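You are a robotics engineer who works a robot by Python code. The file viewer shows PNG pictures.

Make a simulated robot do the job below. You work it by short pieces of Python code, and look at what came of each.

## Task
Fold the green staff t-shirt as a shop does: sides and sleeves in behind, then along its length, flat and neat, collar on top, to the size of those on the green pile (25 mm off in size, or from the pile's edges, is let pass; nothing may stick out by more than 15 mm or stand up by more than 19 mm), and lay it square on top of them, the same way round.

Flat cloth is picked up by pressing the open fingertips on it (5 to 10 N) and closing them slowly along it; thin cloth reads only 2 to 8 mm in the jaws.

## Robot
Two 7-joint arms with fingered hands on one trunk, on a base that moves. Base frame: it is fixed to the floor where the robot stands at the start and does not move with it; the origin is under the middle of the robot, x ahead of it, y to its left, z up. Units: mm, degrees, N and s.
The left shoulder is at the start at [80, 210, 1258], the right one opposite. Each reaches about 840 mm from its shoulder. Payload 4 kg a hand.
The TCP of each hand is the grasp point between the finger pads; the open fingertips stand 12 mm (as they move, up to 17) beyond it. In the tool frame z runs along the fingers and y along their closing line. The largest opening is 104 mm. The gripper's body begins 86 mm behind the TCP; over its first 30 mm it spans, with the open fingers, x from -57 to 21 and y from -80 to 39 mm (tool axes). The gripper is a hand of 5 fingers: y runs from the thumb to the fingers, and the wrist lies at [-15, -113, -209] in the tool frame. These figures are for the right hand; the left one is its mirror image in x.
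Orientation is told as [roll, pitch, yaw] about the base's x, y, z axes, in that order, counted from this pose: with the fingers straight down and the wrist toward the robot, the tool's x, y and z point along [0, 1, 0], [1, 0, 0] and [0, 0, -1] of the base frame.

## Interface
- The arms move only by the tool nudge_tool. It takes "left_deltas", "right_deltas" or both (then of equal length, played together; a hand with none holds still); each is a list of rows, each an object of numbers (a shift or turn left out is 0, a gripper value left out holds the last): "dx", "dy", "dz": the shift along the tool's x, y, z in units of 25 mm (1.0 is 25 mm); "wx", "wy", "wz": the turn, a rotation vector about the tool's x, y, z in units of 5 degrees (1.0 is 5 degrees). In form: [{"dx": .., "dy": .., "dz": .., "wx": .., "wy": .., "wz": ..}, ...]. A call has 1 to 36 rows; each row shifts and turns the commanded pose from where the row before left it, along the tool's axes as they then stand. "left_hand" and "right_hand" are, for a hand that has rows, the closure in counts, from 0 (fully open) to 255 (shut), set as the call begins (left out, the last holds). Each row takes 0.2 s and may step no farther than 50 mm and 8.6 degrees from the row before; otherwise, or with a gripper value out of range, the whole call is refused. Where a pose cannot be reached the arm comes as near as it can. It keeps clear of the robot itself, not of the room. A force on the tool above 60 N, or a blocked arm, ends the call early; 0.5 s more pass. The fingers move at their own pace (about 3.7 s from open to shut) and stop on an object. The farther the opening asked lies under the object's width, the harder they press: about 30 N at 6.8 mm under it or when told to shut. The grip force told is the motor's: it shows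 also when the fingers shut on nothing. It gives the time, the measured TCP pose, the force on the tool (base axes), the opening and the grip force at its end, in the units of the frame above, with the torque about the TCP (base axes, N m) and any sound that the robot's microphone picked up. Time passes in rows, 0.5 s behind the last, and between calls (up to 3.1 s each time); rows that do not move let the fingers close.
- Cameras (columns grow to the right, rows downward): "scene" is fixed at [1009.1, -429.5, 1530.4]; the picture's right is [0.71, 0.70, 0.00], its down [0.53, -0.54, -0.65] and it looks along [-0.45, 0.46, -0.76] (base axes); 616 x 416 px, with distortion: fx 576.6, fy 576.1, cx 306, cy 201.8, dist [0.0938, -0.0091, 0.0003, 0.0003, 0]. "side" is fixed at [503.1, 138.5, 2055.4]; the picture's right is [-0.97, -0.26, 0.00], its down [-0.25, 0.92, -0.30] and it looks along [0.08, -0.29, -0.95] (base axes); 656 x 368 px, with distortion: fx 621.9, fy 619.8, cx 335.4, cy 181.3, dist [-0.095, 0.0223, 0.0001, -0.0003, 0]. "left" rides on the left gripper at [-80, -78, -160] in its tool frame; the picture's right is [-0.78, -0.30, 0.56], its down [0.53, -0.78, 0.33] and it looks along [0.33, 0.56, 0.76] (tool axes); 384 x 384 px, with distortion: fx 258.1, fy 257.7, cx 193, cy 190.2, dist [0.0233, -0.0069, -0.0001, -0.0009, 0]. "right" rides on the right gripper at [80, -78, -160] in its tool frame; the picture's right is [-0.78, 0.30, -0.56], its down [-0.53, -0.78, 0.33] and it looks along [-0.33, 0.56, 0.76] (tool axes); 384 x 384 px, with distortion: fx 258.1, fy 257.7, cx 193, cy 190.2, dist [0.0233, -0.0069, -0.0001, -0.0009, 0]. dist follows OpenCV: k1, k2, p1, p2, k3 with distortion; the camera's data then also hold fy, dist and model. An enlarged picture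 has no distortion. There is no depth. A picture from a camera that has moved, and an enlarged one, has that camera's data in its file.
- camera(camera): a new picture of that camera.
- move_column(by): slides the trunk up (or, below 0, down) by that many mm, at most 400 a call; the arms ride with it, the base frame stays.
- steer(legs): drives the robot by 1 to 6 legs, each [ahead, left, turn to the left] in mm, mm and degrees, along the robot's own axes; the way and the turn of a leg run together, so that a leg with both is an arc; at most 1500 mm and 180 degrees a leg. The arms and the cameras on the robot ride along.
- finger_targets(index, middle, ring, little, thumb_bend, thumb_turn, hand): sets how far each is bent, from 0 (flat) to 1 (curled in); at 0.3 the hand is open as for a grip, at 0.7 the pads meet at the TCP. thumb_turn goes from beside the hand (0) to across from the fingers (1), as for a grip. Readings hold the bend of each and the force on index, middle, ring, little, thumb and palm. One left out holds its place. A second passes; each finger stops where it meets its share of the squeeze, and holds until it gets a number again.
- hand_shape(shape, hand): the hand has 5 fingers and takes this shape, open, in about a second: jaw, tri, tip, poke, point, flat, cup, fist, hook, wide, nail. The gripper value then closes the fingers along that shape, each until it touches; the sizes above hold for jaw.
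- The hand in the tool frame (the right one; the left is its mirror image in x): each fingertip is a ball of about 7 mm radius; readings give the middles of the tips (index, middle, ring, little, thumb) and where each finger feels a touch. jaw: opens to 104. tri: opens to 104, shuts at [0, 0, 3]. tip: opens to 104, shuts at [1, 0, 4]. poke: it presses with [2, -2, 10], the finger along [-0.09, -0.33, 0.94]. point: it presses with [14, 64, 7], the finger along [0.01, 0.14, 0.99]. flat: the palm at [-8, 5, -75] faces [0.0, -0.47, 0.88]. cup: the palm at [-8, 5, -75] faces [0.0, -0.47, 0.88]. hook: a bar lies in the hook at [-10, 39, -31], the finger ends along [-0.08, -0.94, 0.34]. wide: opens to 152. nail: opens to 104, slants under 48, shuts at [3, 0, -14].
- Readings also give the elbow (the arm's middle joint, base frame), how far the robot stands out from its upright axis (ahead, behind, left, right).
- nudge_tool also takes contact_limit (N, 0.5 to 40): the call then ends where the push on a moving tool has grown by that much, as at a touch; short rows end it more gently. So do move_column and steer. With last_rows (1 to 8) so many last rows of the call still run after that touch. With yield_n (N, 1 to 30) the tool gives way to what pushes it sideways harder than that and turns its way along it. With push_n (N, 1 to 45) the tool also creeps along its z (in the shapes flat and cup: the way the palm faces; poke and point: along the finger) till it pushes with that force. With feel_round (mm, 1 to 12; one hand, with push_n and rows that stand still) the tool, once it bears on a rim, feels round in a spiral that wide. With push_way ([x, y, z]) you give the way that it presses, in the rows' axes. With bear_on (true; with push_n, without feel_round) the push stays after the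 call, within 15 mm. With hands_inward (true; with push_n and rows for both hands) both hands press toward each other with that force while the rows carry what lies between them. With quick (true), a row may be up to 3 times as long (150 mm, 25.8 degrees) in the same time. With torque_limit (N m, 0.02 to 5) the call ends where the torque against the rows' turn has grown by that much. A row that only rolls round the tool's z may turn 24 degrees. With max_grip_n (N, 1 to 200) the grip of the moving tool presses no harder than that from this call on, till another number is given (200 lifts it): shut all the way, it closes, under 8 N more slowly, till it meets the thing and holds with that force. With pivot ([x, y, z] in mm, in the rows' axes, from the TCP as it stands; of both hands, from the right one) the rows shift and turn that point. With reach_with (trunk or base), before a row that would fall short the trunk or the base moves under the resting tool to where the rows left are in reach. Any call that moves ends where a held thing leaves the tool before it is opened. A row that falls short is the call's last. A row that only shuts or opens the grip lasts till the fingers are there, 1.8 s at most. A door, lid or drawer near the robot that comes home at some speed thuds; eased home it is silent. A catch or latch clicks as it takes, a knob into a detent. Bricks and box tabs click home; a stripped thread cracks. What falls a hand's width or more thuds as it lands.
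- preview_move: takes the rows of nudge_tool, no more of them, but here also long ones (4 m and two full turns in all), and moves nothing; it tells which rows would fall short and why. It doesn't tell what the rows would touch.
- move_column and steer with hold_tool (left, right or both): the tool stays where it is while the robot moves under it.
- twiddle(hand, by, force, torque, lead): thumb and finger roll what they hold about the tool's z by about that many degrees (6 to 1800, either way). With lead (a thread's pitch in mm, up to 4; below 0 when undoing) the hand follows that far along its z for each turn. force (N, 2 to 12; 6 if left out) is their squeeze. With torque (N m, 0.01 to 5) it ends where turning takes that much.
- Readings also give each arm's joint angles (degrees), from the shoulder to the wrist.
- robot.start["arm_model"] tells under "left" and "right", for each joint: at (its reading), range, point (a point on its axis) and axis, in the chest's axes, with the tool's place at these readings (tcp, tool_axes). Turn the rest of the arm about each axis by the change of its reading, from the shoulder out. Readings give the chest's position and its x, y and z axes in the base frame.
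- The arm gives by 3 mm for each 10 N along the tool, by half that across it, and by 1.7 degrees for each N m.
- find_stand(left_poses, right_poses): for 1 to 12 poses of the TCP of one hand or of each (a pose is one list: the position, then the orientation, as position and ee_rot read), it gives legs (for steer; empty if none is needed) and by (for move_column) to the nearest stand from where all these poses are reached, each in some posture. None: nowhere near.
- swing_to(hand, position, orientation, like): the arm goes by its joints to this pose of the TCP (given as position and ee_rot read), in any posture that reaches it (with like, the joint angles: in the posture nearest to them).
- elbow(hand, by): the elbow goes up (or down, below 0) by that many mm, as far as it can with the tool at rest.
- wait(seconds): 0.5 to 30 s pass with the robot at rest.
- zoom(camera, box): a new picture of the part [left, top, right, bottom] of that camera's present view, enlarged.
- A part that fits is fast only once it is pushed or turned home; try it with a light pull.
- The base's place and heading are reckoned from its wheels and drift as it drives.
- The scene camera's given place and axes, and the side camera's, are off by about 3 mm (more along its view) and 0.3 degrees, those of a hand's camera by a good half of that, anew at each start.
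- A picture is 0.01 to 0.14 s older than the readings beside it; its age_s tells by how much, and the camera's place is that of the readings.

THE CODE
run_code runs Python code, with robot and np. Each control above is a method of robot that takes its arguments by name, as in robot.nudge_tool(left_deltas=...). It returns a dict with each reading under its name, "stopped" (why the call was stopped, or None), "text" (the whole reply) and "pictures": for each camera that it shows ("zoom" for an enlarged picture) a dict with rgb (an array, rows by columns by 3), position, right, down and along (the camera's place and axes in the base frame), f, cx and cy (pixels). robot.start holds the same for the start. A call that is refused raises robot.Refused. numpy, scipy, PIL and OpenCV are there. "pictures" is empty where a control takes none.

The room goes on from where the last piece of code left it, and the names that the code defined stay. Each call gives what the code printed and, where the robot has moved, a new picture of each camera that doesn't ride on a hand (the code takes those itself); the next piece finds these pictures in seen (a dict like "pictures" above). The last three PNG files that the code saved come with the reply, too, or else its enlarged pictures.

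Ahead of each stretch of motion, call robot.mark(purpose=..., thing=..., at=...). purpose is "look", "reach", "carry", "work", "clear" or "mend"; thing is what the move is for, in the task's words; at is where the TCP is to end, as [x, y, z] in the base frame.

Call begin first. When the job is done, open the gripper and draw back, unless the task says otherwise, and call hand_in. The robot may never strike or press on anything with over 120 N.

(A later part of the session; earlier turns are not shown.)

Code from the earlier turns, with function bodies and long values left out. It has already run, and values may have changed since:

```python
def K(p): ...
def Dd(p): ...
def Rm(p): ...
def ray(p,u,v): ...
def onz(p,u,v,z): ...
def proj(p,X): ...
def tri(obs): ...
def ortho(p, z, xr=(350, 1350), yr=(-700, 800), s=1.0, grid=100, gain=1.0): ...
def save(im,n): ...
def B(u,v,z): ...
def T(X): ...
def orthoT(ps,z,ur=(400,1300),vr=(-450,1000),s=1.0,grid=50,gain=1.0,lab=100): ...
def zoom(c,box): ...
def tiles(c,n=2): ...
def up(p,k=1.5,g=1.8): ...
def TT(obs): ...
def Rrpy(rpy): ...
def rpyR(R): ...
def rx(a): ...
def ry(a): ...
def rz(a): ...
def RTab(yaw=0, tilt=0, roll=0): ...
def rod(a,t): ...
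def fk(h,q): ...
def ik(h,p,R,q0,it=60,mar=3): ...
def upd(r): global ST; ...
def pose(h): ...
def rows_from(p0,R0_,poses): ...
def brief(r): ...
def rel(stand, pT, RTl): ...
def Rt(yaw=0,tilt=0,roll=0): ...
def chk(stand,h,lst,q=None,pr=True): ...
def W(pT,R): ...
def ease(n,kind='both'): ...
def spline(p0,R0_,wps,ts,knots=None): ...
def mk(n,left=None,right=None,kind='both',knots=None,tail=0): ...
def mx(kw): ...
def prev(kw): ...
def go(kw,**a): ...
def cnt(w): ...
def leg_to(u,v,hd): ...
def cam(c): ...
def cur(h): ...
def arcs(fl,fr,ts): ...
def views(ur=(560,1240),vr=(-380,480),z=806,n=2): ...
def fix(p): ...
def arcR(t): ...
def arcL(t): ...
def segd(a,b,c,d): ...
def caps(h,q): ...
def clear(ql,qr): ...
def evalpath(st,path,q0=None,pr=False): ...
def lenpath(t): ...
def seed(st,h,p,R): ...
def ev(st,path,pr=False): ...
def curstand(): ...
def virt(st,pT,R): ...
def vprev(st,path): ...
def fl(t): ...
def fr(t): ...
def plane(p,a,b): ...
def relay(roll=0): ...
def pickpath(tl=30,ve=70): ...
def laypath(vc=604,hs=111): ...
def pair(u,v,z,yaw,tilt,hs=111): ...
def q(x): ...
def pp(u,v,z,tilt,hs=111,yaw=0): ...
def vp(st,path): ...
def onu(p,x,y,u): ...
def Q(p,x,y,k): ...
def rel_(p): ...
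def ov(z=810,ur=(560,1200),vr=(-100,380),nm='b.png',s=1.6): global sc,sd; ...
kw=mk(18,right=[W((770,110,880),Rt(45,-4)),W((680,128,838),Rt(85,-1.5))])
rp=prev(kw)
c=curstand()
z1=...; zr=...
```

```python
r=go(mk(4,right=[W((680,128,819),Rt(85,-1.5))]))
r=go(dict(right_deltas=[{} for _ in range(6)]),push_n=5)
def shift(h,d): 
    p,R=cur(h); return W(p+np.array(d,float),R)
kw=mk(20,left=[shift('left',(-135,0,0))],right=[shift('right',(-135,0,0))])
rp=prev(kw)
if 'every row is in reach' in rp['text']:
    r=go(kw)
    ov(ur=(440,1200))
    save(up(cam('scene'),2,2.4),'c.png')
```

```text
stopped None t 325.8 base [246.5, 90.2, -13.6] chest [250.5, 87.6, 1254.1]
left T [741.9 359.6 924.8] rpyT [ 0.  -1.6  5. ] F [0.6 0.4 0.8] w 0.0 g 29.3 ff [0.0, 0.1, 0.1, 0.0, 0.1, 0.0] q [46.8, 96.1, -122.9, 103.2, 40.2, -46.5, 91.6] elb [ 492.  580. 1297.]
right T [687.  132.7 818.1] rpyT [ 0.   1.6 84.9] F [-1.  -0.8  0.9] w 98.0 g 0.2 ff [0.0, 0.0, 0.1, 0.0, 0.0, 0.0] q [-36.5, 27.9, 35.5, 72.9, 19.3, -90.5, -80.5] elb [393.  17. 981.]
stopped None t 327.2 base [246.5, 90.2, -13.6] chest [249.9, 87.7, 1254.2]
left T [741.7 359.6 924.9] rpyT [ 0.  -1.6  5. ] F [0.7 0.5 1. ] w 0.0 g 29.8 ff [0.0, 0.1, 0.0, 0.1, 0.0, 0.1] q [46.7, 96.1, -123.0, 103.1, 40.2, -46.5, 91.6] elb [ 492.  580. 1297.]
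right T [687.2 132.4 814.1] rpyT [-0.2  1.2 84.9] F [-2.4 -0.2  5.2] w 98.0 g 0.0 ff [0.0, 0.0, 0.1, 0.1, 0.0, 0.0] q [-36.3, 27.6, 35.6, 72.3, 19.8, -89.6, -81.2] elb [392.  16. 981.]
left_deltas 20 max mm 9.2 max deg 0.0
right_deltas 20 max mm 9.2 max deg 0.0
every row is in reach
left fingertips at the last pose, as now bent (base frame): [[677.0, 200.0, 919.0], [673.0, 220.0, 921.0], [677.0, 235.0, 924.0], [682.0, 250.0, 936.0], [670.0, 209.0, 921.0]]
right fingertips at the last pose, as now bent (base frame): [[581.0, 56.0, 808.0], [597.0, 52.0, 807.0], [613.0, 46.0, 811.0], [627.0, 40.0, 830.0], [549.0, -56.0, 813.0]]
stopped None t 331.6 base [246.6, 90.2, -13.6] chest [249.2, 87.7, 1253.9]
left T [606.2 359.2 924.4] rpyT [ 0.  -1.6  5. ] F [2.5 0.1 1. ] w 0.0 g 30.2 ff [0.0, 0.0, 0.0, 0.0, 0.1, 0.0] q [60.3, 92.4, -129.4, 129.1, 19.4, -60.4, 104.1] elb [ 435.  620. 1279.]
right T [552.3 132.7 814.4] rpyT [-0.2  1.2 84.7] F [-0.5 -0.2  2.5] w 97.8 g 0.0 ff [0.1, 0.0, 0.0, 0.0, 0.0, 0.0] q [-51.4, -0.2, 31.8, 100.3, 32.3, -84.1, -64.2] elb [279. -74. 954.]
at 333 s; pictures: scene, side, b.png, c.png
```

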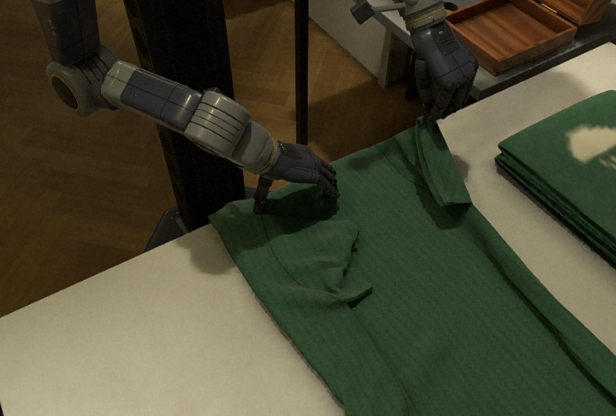

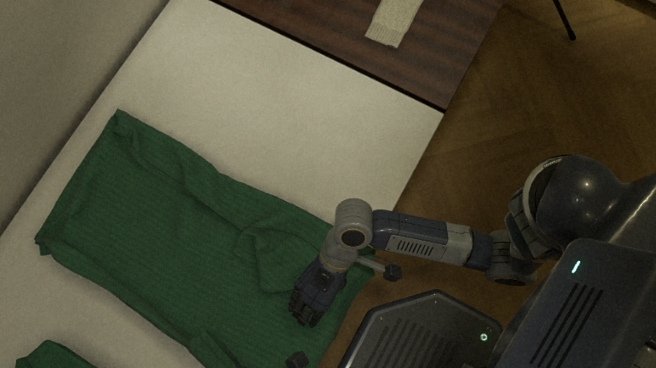

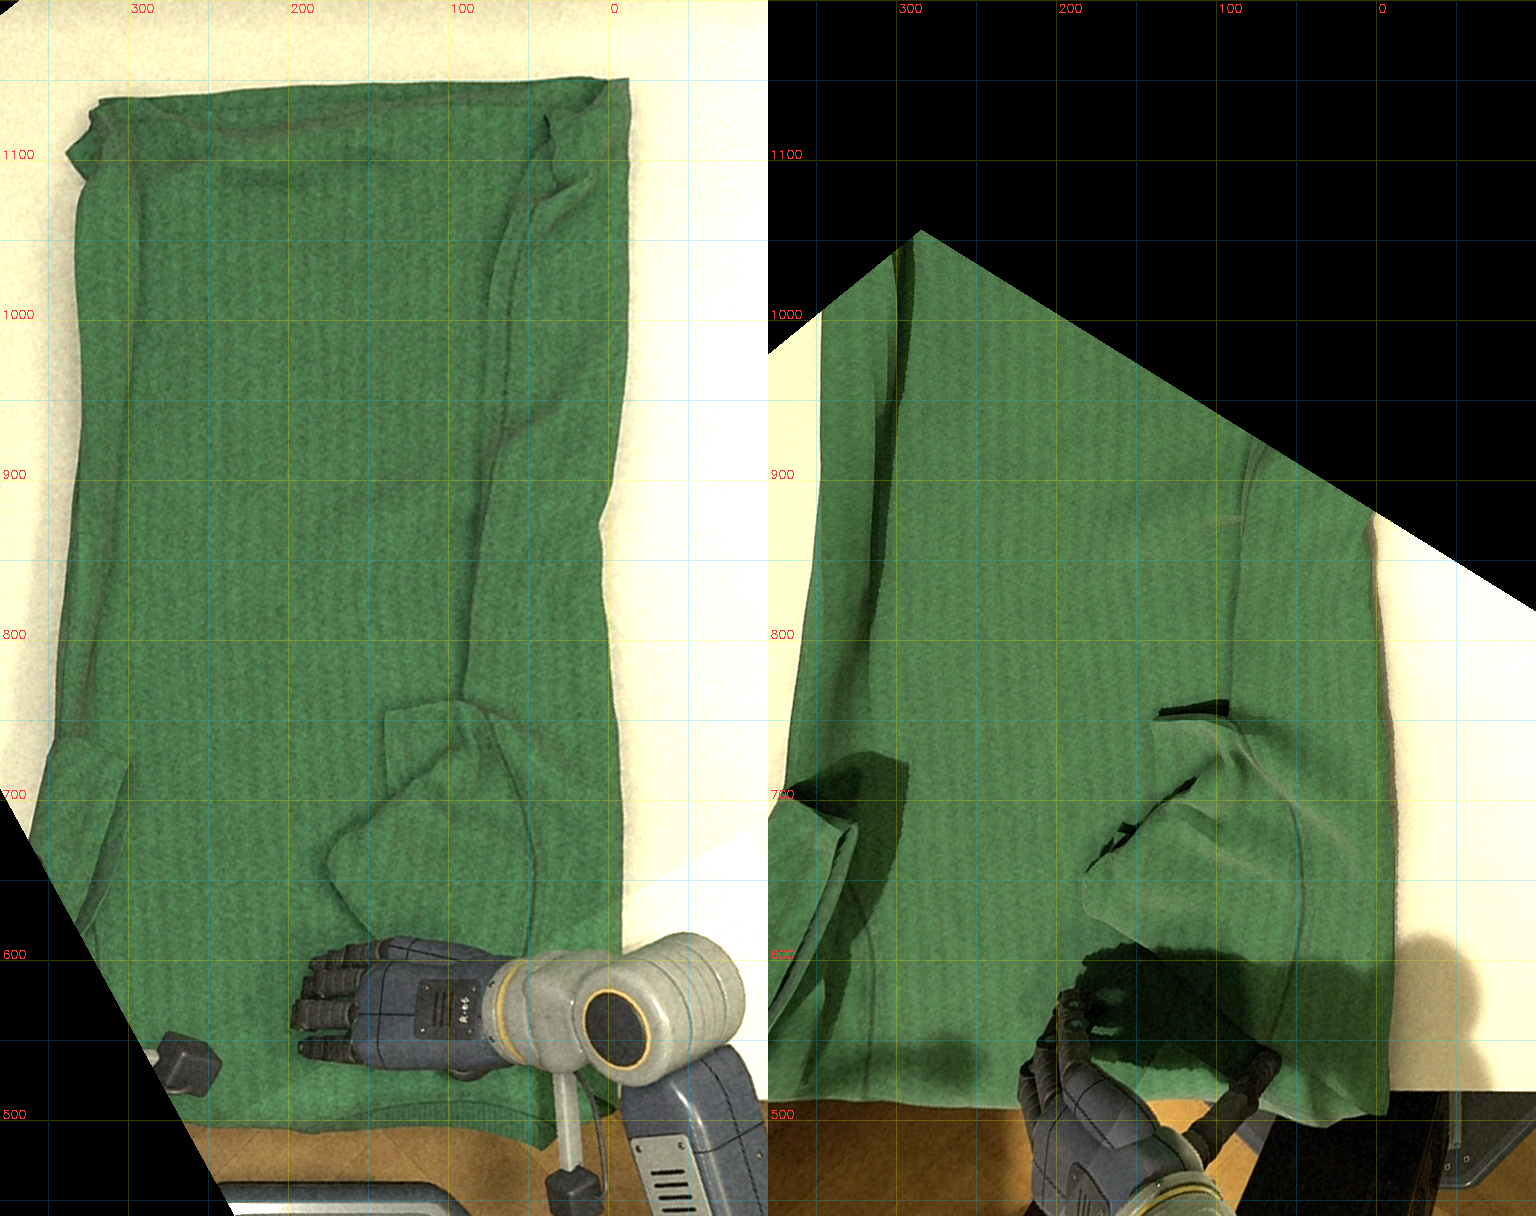

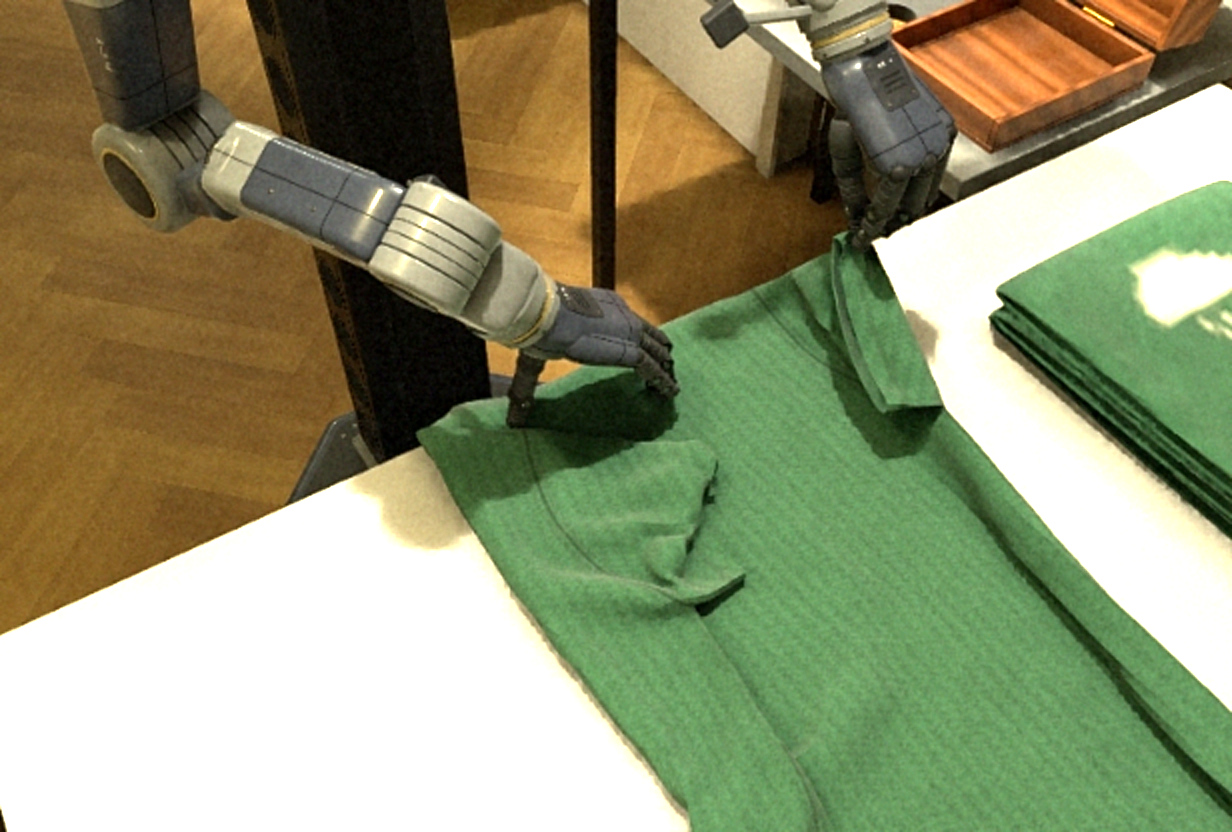

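```python
robot.mark(purpose='mend',thing='green t-shirt, right sleeve tip tucked under',at=W((605,125,822),Rt())[0].tolist())
kw=mk(20,right=[W((552,124,842),Rt(80,0)),W((575,110,862),Rt(20,2)),W((590,128,858),Rt(-42,2))],knots=np.array([0,.14,.57,1]))
rp=prev(kw)
if 'every row is in reach' in rp['text']:
    r=go(kw,right_hand=cnt(38))
    zr=fix(zoom('right',[20,40,260,280])); save(up(zr,3,1.8),'a.png')
    z1=zoom('scene',[290,200,400,320]); save(up(z1,2.4,2.6),'c.png')
    z2=zoom('side',[220,205,320,305]); save(up(z2,2.6,2.8),'b.png')
```

```text
right_deltas 20 max mm 8.2 max deg 9.7
every row is in reach
right fingertips at the last pose, as now bent (base frame): [[649.0, -55.0, 856.0], [636.0, -65.0, 855.0], [622.0, -75.0, 859.0], [608.0, -81.0, 878.0], [577.0, 39.0, 853.0]]
Traceback (most recent call last):
  File "code113", line 5, in <module>
    r=go(kw,right_hand=cnt(38))
  File "code11", line 31, in go
    r=upd(robot.nudge_tool(**kw,**a)); brief(r); return r
          ~~~~~~~~~~~~~~~~^^^^^^^^^^
Refused: row 8 steps farther than a row can; nothing moved
at 334 s; pictures: scene, side
```

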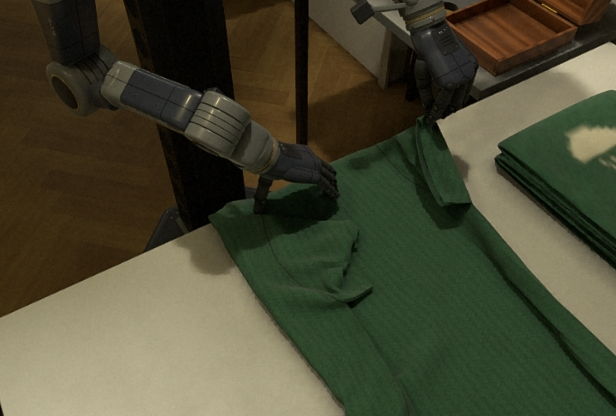

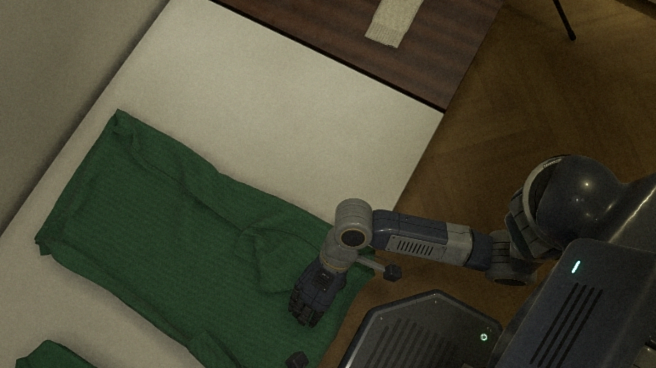

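```python
r=go(mk(3,right=[W((548,126,838),Rt(82,-1))],kind='lin'))
kw=mk(21,right=[W((572,110,862),Rt(20,2)),W((590,128,858),Rt(-42,2))],knots=np.array([0,.5,1]))
rp=prev(kw)
if 'every row is in reach' in rp['text']:
    r=go(kw,right_hand=cnt(38))
    zr=fix(zoom('right',[20,40,260,280])); save(up(zr,3,1.8),'a.png')
    z1=zoom('scene',[290,200,400,320]); save(up(z1,2.4,2.6),'c.png')
    z2=zoom('side',[220,205,320,305]); save(up(z2,2.6,2.8),'b.png')
```

```text
stopped None t 336.6 base [246.5, 90.2, -13.6] chest [249.4, 87.8, 1253.9]
left T [606.6 359.5 924.3] rpyT [ 0.  -1.6  5. ] F [2.6 0.1 1.2] w 0.0 g 29.7 ff [0.0, 0.0, 0.1, 0.1, 0.0, 0.0] q [60.3, 92.4, -129.4, 129.1, 19.5, -60.4, 104.1] elb [ 435.  620. 1279.]
right T [554.4 130.8 836.5] rpyT [ 0.1  1.4 82.4] F [-2.  -0.1  0.4] w 97.7 g 0.0 ff [0.0, 0.1, 0.0, 0.0, 0.0, 0.0] q [-50.7, 0.9, 31.8, 103.9, 31.1, -87.5, -60.3] elb [282. -71. 954.]
right_deltas 21 max mm 4.8 max deg 8.1
every row is in reach
right fingertips at the last pose, as now bent (base frame): [[649.0, -55.0, 857.0], [636.0, -66.0, 856.0], [622.0, -75.0, 860.0], [608.0, -82.0, 879.0], [578.0, 39.0, 855.0]]
stopped None t 341.3 base [246.5, 90.2, -13.6] chest [249.6, 88.2, 1254.7]
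left T [606.6 359.6 924.2] rpyT [ 0.  -1.6  5.1] F [2.5 0.2 1.2] w 0.0 g 29.7 ff [0.0, 0.0, 0.0, 0.0, 0.0, 0.0] q [60.3, 92.2, -129.5, 129.0, 19.3, -60.5, 104.1] elb [ 436.  620. 1279.]
right T [597.  132.9 857.9] rpyT [  0.   -2.  -42.2] F [-1.2 -1.4  0.8] w 37.4 g 0.2 ff [0.0, 0.0, 0.1, 0.1, 0.0, 0.1] q [-61.3, 13.8, 8.7, 93.0, -42.8, -105.4, 82.7] elb [322. -20. 959.]
at 341 s; pictures: scene, side, a.png, c.png, b.png
```

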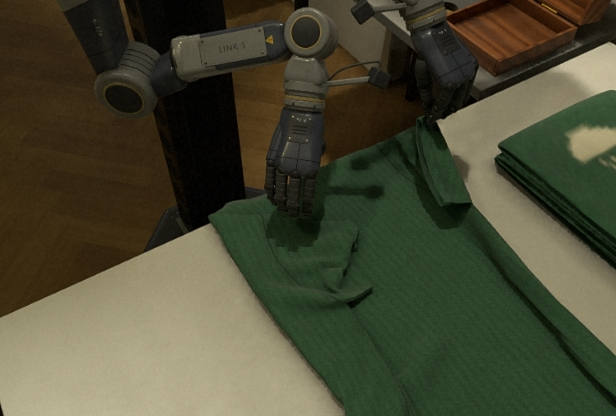

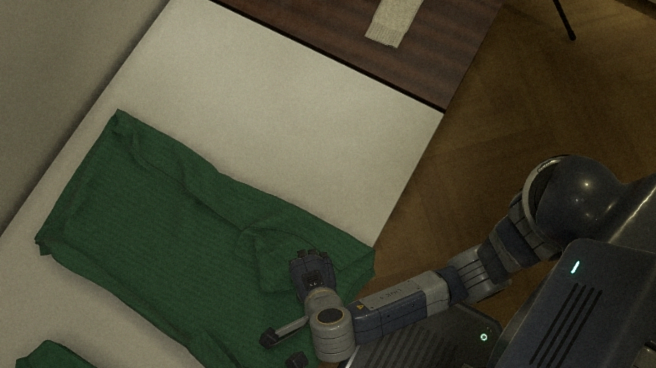

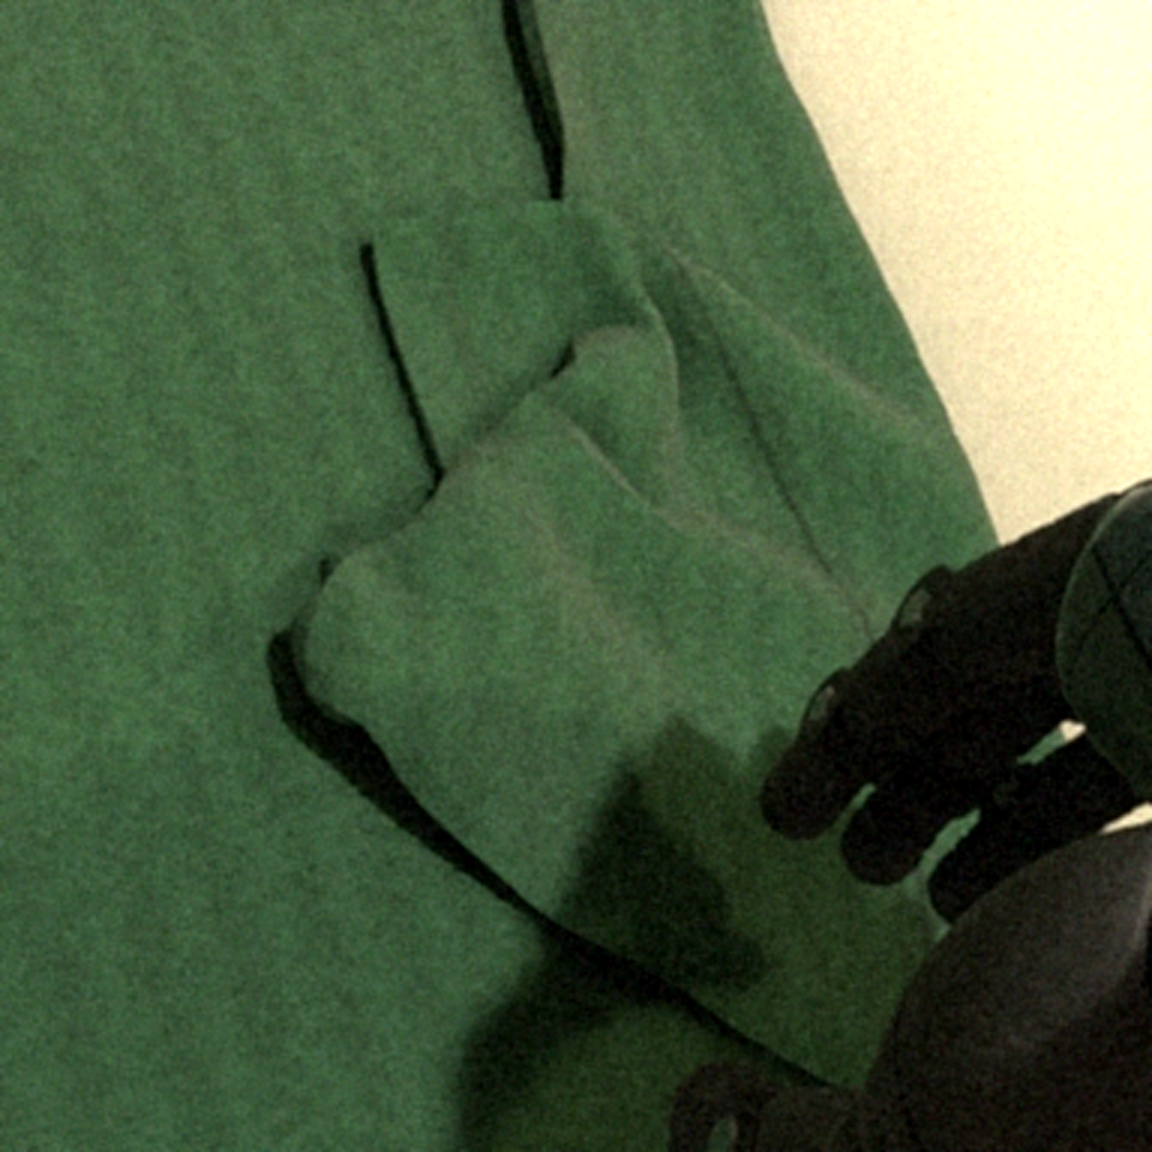

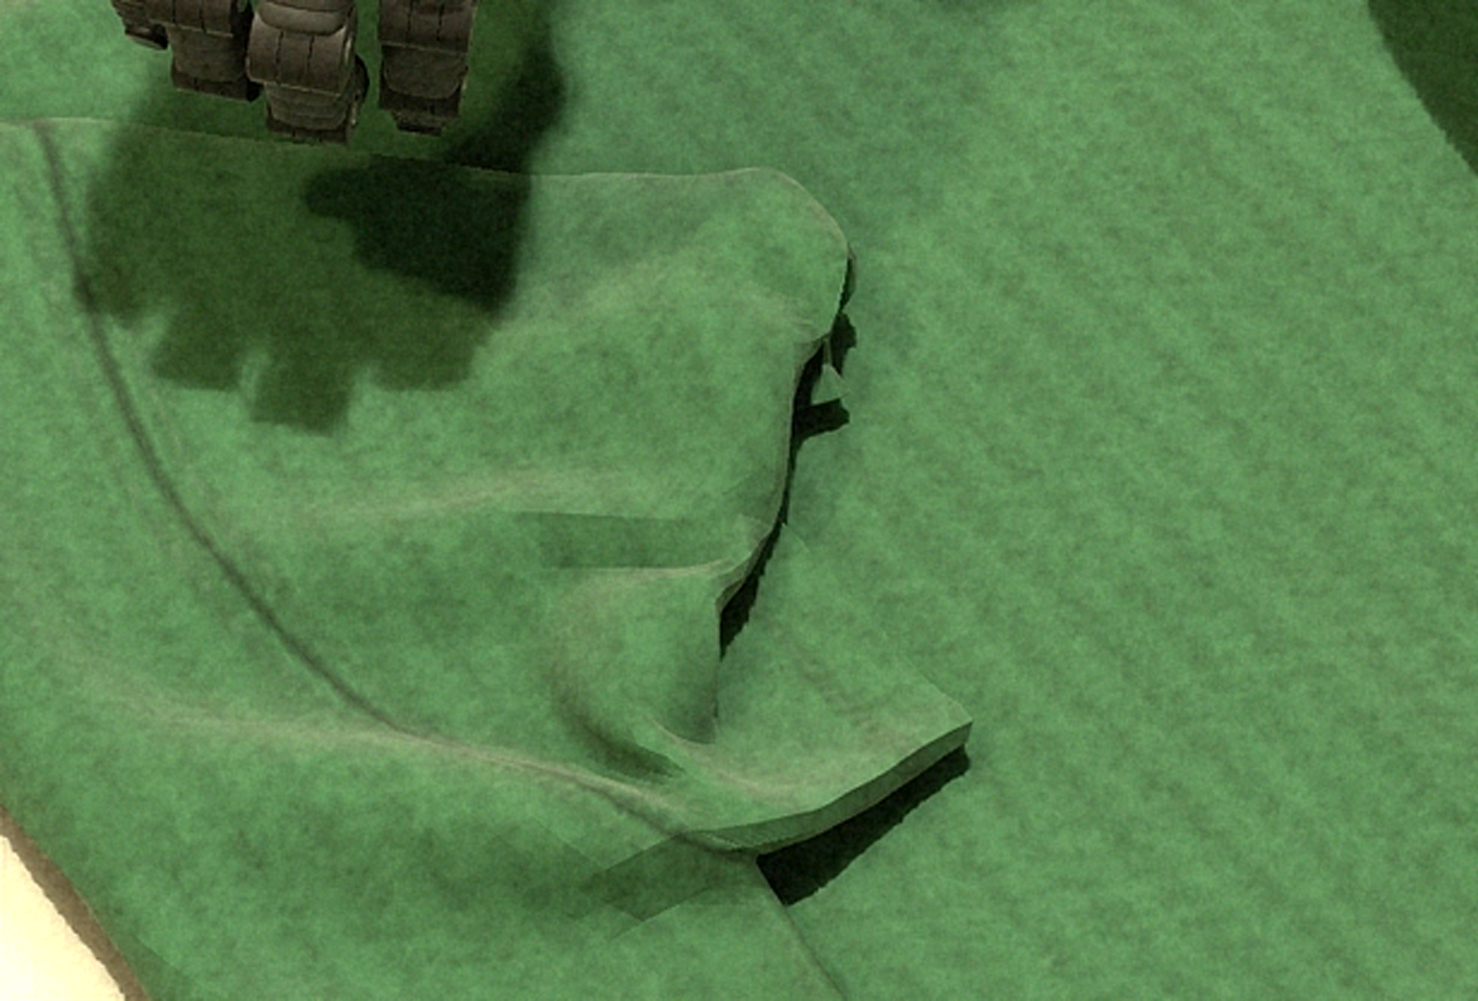

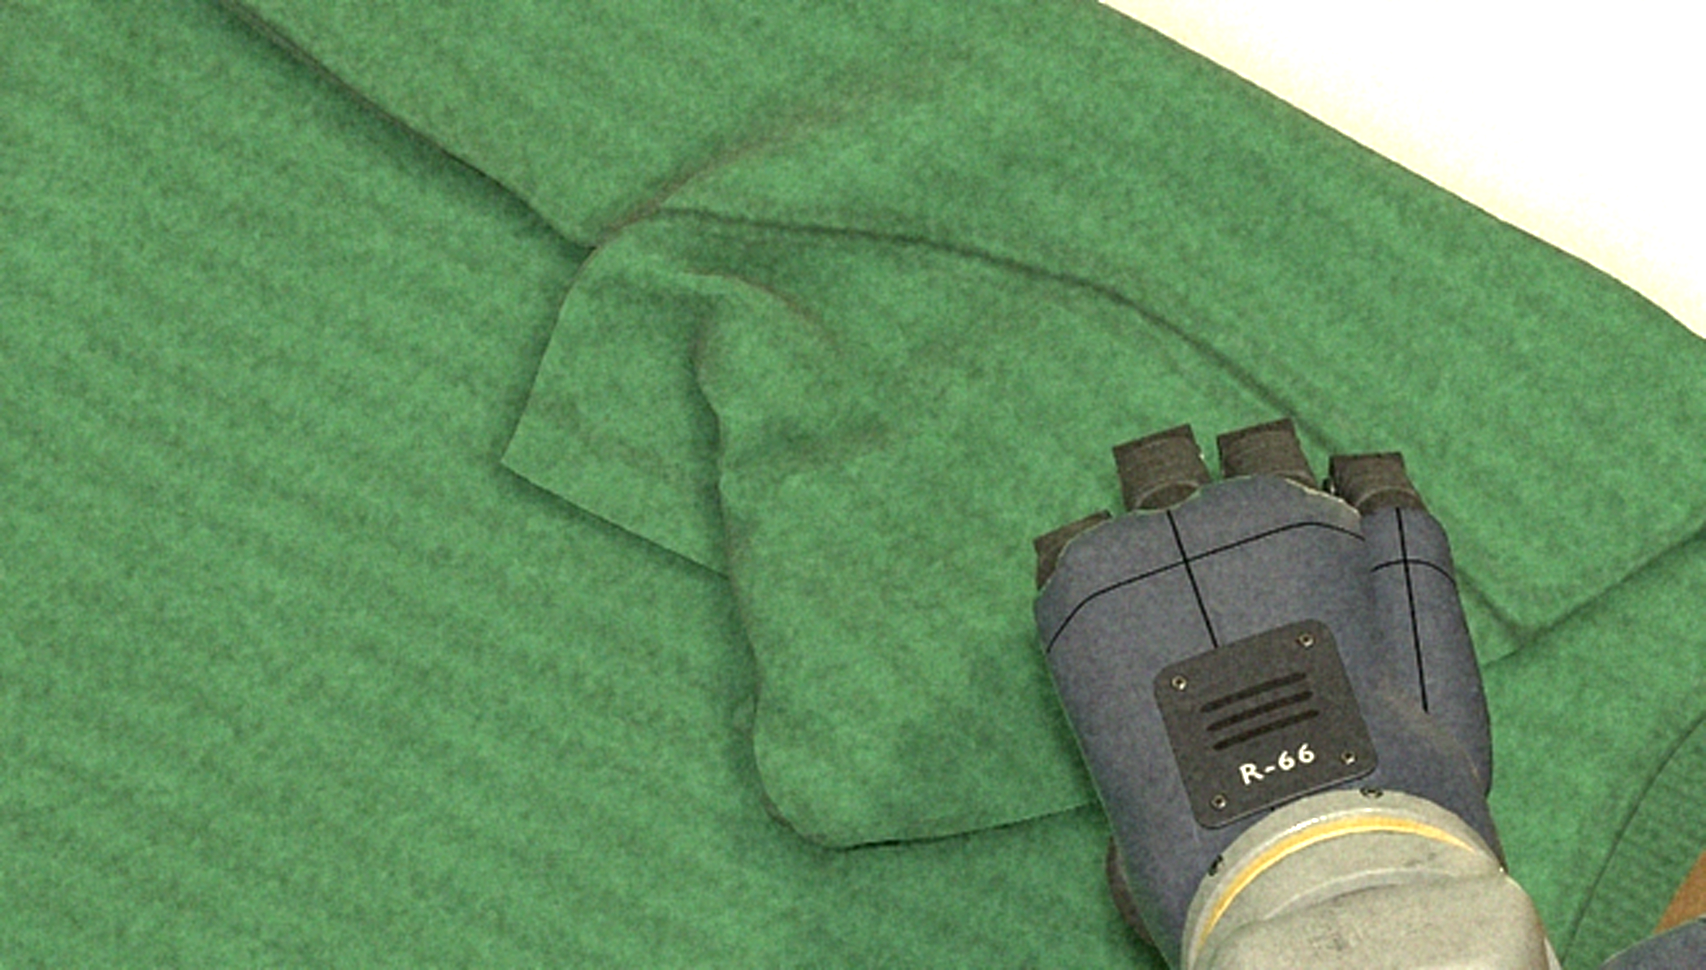

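```python
for nm,obs in dict(cuffbot=[Q(zr,372,243,3),Q(z1,970,722,2.4),Q(z2,503,462,2.6)],
  armpit=[Q(zr,562,200,3),Q(z1,760,853,2.4),Q(z2,595,245,2.6)],
  bump=[Q(zr,578,345,3),Q(z1,718,700,2.4),Q(z2,700,345,2.6)],
  ridge=[Q(zr,545,402,3),Q(z1,730,562,2.4),Q(z2,735,470,2.6)],
  round1=[Q(zr,340,565,3),Q(z1,825,338,2.4),Q(z2,762,720,2.6)],
  round2=[Q(zr,355,722,3),Q(z1,765,168,2.4),Q(z2,850,846,2.6)],
  shpt=[Q(z1,38,120,2.4),Q(z2,1522,645,2.6)],
  bit=[Q(z1,843,398,2.4),Q(z2,735,715,2.6)]).items():
    print(nm,TT(obs),TT(obs[-2:]))
```

```text
cuffbot (array([752.9, 140.1, 811.8]), [2.1, 2.1, 1.9]) (array([753.1, 138.7, 815.2]), [1.1, 1.1])
armpit (array([760.4,  93.5, 819.7]), [7.1, 4.7, 2.7]) (array([758.7,  90.3, 822.6]), [1.1, 1.1])
bump (array([728.8, 101.7, 817. ]), [3.3, 1.9, 3.5]) (array([729.1,  99.6, 822.8]), [0.8, 0.8])
ridge (array([708.6, 119.2, 822.6]), [2.4, 1.8, 0.8]) (array([708. , 118. , 823.8]), [0.5, 0.5])
round1 (array([676.5, 163.3, 819. ]), [4.8, 2.9, 3.1]) (array([676.5, 160.3, 823.4]), [0.4, 0.4])
round2 (array([644.7, 173.5, 829.1]), [2.6, 4.5, 2.3]) (array([644.5, 172. , 831.1]), [3.2, 3.2])
shpt (array([546.8,  68.7, 810.2]), [1.2, 1.2]) (array([546.8,  68.7, 810.2]), [1.2, 1.2])
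bit (array([683.6, 160.9, 812.6]), [0.9, 0.9]) (array([683.6, 160.9, 812.6]), [0.9, 0.9])
at 341 s; pictures: none, as the robot has not moved
```

```python
r=go(mk(7,right=[W((617,143,840),Rt(-43,2)),W((620,145,821),Rt(-43,2))],tail=1),right_hand=cnt(30))
zr=fix(zoom('right',[74,150,234,310]))
r=go(mk(6,right=[W((631,135,820),Rt(-43,2))],kind='lin',tail=3),right_hand=255)
zr1=fix(zoom('right',[74,150,234,310]))
r=go(mk(12,right=[W((622,125,868),Rt(-40,2)),W((580,88,880),Rt(-30,2))]))
save(np.hstack([up(zr,2,2),up(zr1,2,2)]),'a.png')
save(up(cam('right'),3,1.8),'b.png')
z1=zoom('scene',[240,170,400,320]); save(up(z1,2.4,2.6),'c.png')
```

```text
stopped None t 343.0 base [246.5, 90.2, -13.6] chest [249.6, 88.2, 1254.7]
left T [606.5 359.6 924.2] rpyT [ 0.  -1.6  5. ] F [2.6 0.3 1.2] w 0.0 g 30.0 ff [0.1, 0.1, 0.1, 0.0, 0.0, 0.1] q [60.3, 92.2, -129.5, 129.0, 19.3, -60.5, 104.2] elb [ 436.  620. 1279.]
right T [626.9 150.1 821. ] rpyT [  0.1  -1.9 -43.1] F [ 0.1 -0.8  2.4] w 29.8 g 0.1 ff [0.0, 0.0, 0.0, 0.1, 0.0, 0.0] q [-59.0, 18.0, 9.5, 80.6, -42.3, -97.9, 86.8] elb [334.  -3. 963.]
stopped None t 345.3 base [246.5, 90.2, -13.6] chest [249.6, 88.2, 1254.7]
left T [606.6 359.7 924.2] rpyT [ 0.  -1.6  5. ] F [2.6 0.2 1. ] w 0.0 g 30.0 ff [0.0, 0.0, 0.1, 0.1, 0.1, 0.0] q [60.3, 92.2, -129.5, 129.0, 19.2, -60.5, 104.2] elb [ 436.  620. 1279.]
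right T [638.4 139.7 820. ] rpyT [  0.1  -2.2 -42.9] F [-2.8 -0.2  1.6] w 0.0 g 29.9 ff [0.0, 0.1, 0.0, 0.1, 0.0, 0.0] q [-57.1, 17.8, 10.0, 80.6, -42.5, -96.1, 84.8] elb [335.  -4. 963.]
stopped None t 348.1 base [246.5, 90.2, -13.6] chest [249.2, 87.8, 1254.7]
left T [606.6 359.5 924.3] rpyT [ 0.  -1.6  5. ] F [2.5 0.2 1. ] w 0.0 g 30.3 ff [0.1, 0.1, 0.0, 0.0, 0.0, 0.0] q [60.3, 92.3, -129.5, 129.0, 19.3, -60.4, 104.1] elb [ 435.  620. 1279.]
right T [586.4  93.  879.7] rpyT [ -0.1  -2.2 -30.2] F [-2.9  0.   1.1] w 0.0 g 3.1 ff [0.0, 0.0, 0.0, 0.0, 0.0, 0.1] q [-57.4, 3.9, 7.4, 108.1, -39.9, -100.8, 68.3] elb [297. -65. 954.]
at 348 s; pictures: scene, side, a.png, b.png, c.png
```

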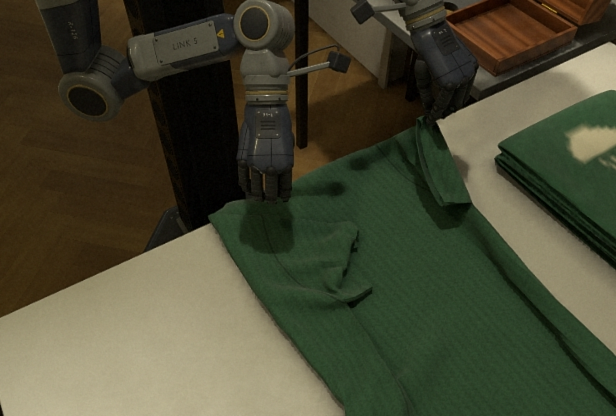

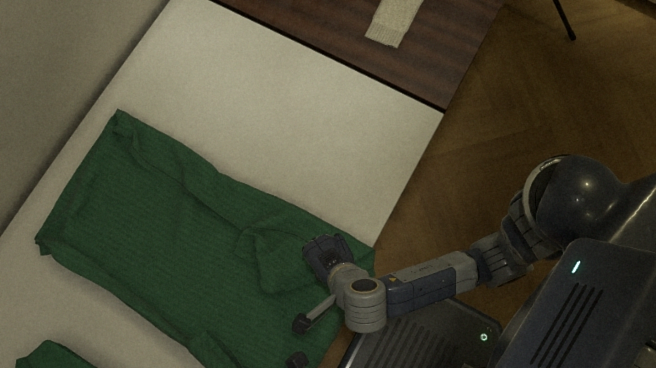

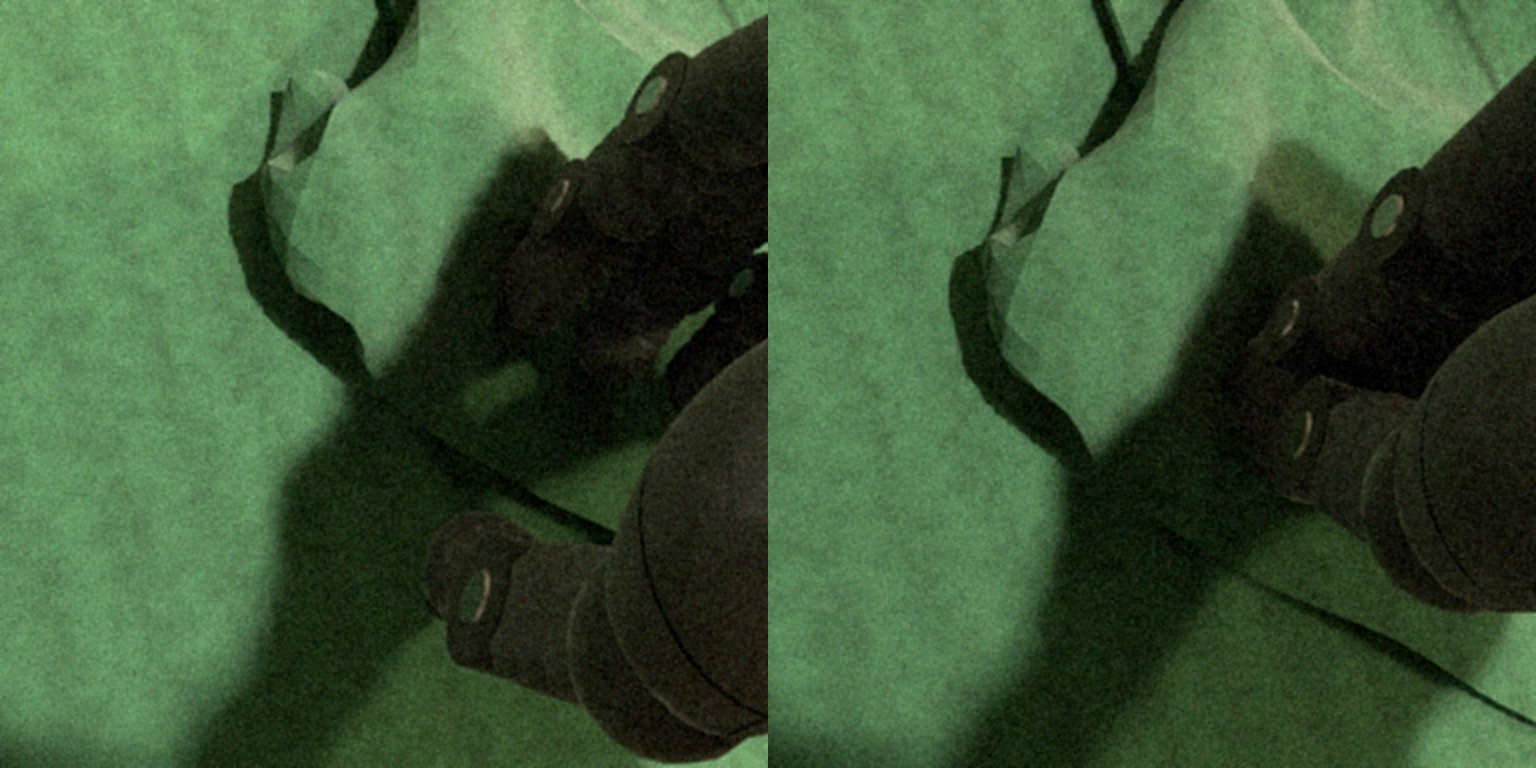

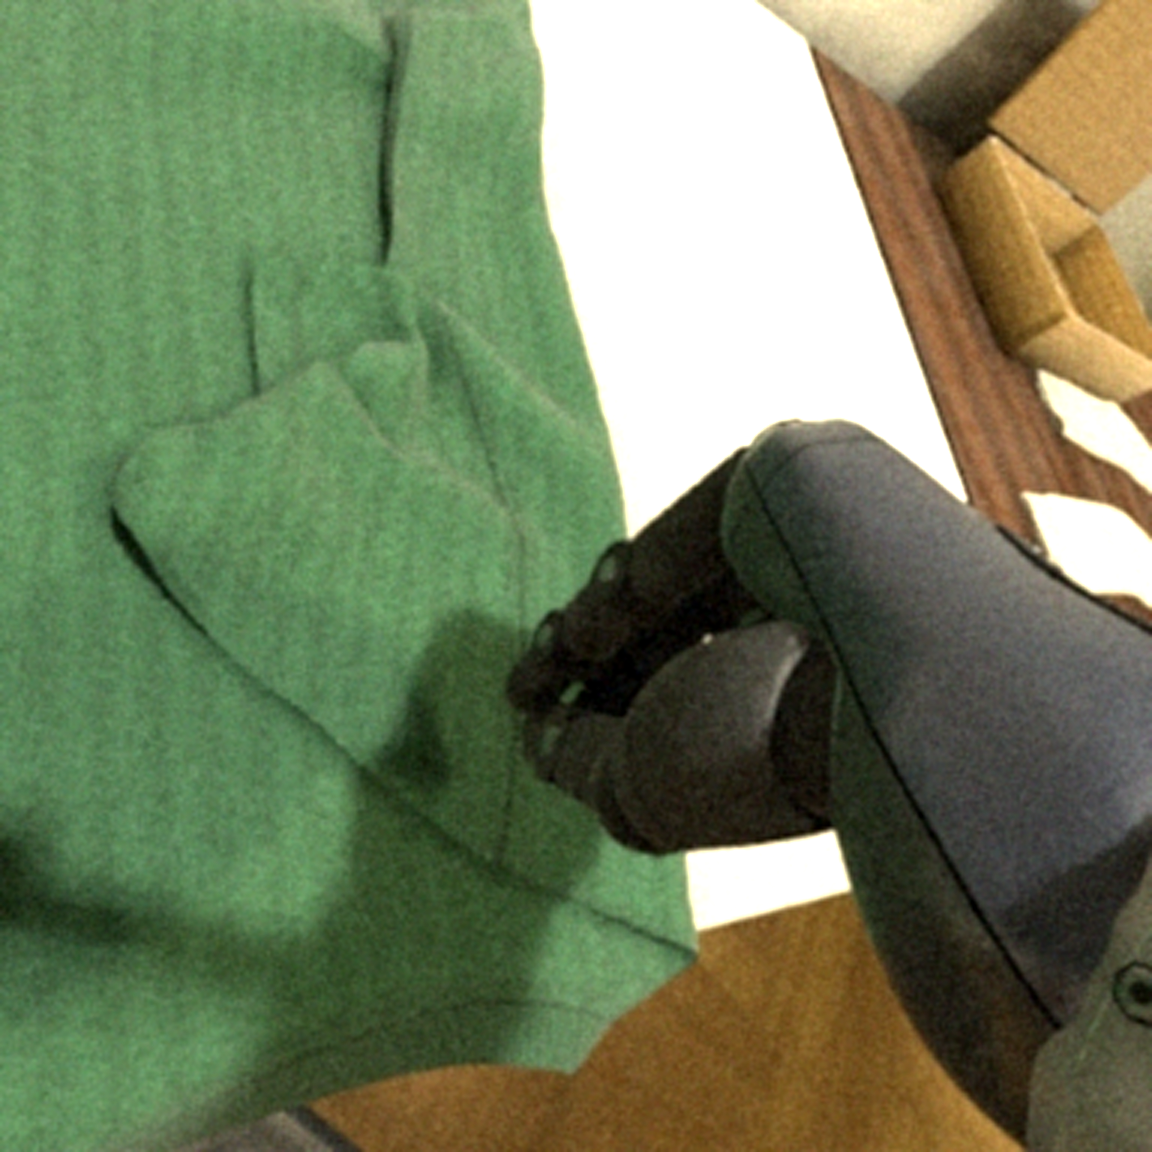

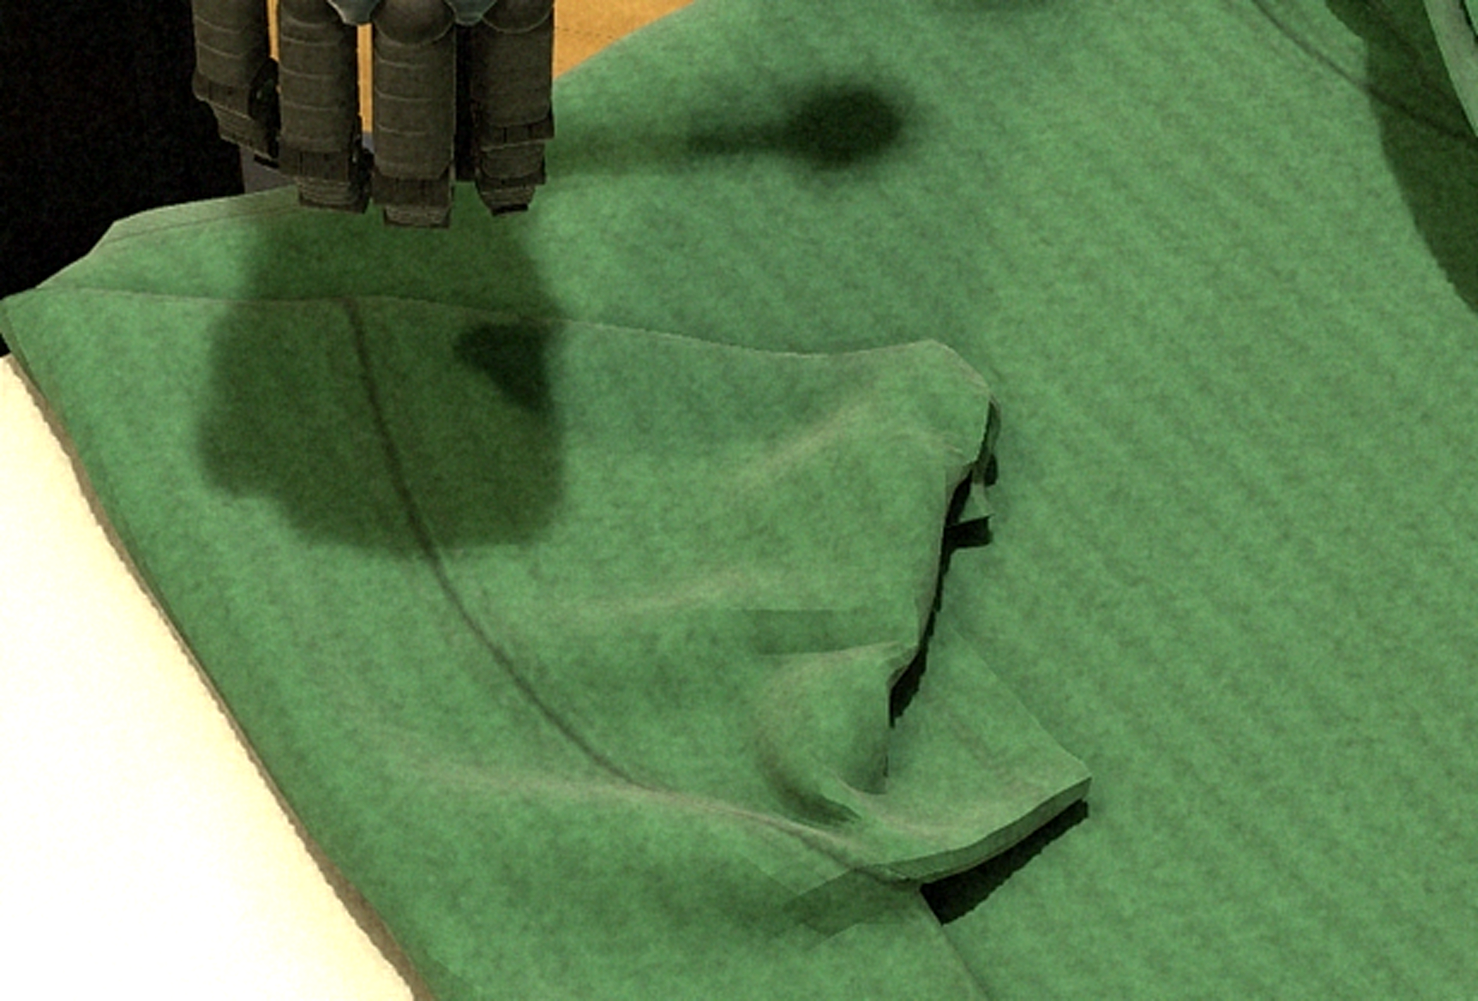

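```python
r=go(mk(10,right=[W((612,140,850),Rt(-43,2)),W((621,139,828),Rt(-43,2)),W((622,139,818),Rt(-43,2))],tail=1),right_hand=cnt(38))
r=go(mk(7,right=[W((635,127,817.3),Rt(-43,2))],kind='lin',tail=3),right_hand=255)
zr1=fix(zoom('right',[74,150,234,310]))
r=go(mk(5,right=[W((628,121,852),Rt(-42,2))]))
zr=fix(zoom('right',[20,100,260,340]))
save(np.hstack([up(zr1,2,2),up(zr,2,2)]),'a.png')
z1=zoom('scene',[240,170,400,320]); save(up(z1,2.4,2.6),'c.png')
```

```text
stopped None t 350.4 base [246.5, 90.2, -13.6] chest [249.6, 88.2, 1254.7]
left T [606.5 359.6 924.2] rpyT [ 0.  -1.6  5. ] F [2.5 0.2 1.1] w 0.0 g 30.1 ff [0.0, 0.1, 0.0, 0.0, 0.0, 0.0] q [60.3, 92.2, -129.5, 129.0, 19.2, -60.5, 104.2] elb [ 436.  620. 1279.]
right T [629.1 144.  818. ] rpyT [ -0.2  -2.  -42.7] F [-1.1 -0.3 -0.1] w 38.8 g 0.2 ff [0.0, 0.0, 0.0, 0.0, 0.1, 0.0] q [-57.0, 17.2, 7.9, 81.0, -41.7, -97.3, 86.2] elb [335.  -7. 962.]
stopped None t 352.9 base [246.5, 90.2, -13.6] chest [249.6, 88.2, 1254.7]
left T [606.5 359.7 924.2] rpyT [ 0.  -1.6  5. ] F [2.6 0.2 1. ] w 0.0 g 30.3 ff [0.0, 0.1, 0.1, 0.0, 0.0, 0.0] q [60.3, 92.3, -129.5, 129.0, 19.2, -60.5, 104.1] elb [ 436.  620. 1279.]
right T [641.7 133.  817.9] rpyT [  0.3  -1.9 -43.2] F [-2.4  0.2 -0.7] w 0.0 g 26.6 ff [0.0, 0.0, 0.0, 0.0, 0.0, 0.0] q [-55.0, 17.1, 8.7, 81.1, -41.7, -95.5, 84.7] elb [337.  -9. 962.]
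stopped None t 354.3 base [246.5, 90.2, -13.6] chest [249.6, 88.1, 1254.7]
left T [606.6 359.6 924.2] rpyT [ 0.  -1.6  5. ] F [2.6 0.1 1.1] w 0.0 g 30.2 ff [0.1, 0.0, 0.0, 0.1, 0.1, 0.0] q [60.3, 92.3, -129.5, 129.0, 19.2, -60.5, 104.1] elb [ 436.  620. 1279.]
right T [635.2 125.3 851.3] rpyT [  0.1  -1.8 -41.7] F [-1.3 -0.4  0.8] w 0.0 g 2.8 ff [0.0, 0.0, 0.0, 0.0, 0.0, 0.0] q [-54.7, 16.4, 8.2, 88.6, -41.9, -99.9, 79.0] elb [334. -13. 961.]
at 354 s; pictures: scene, side, a.png, c.png
```

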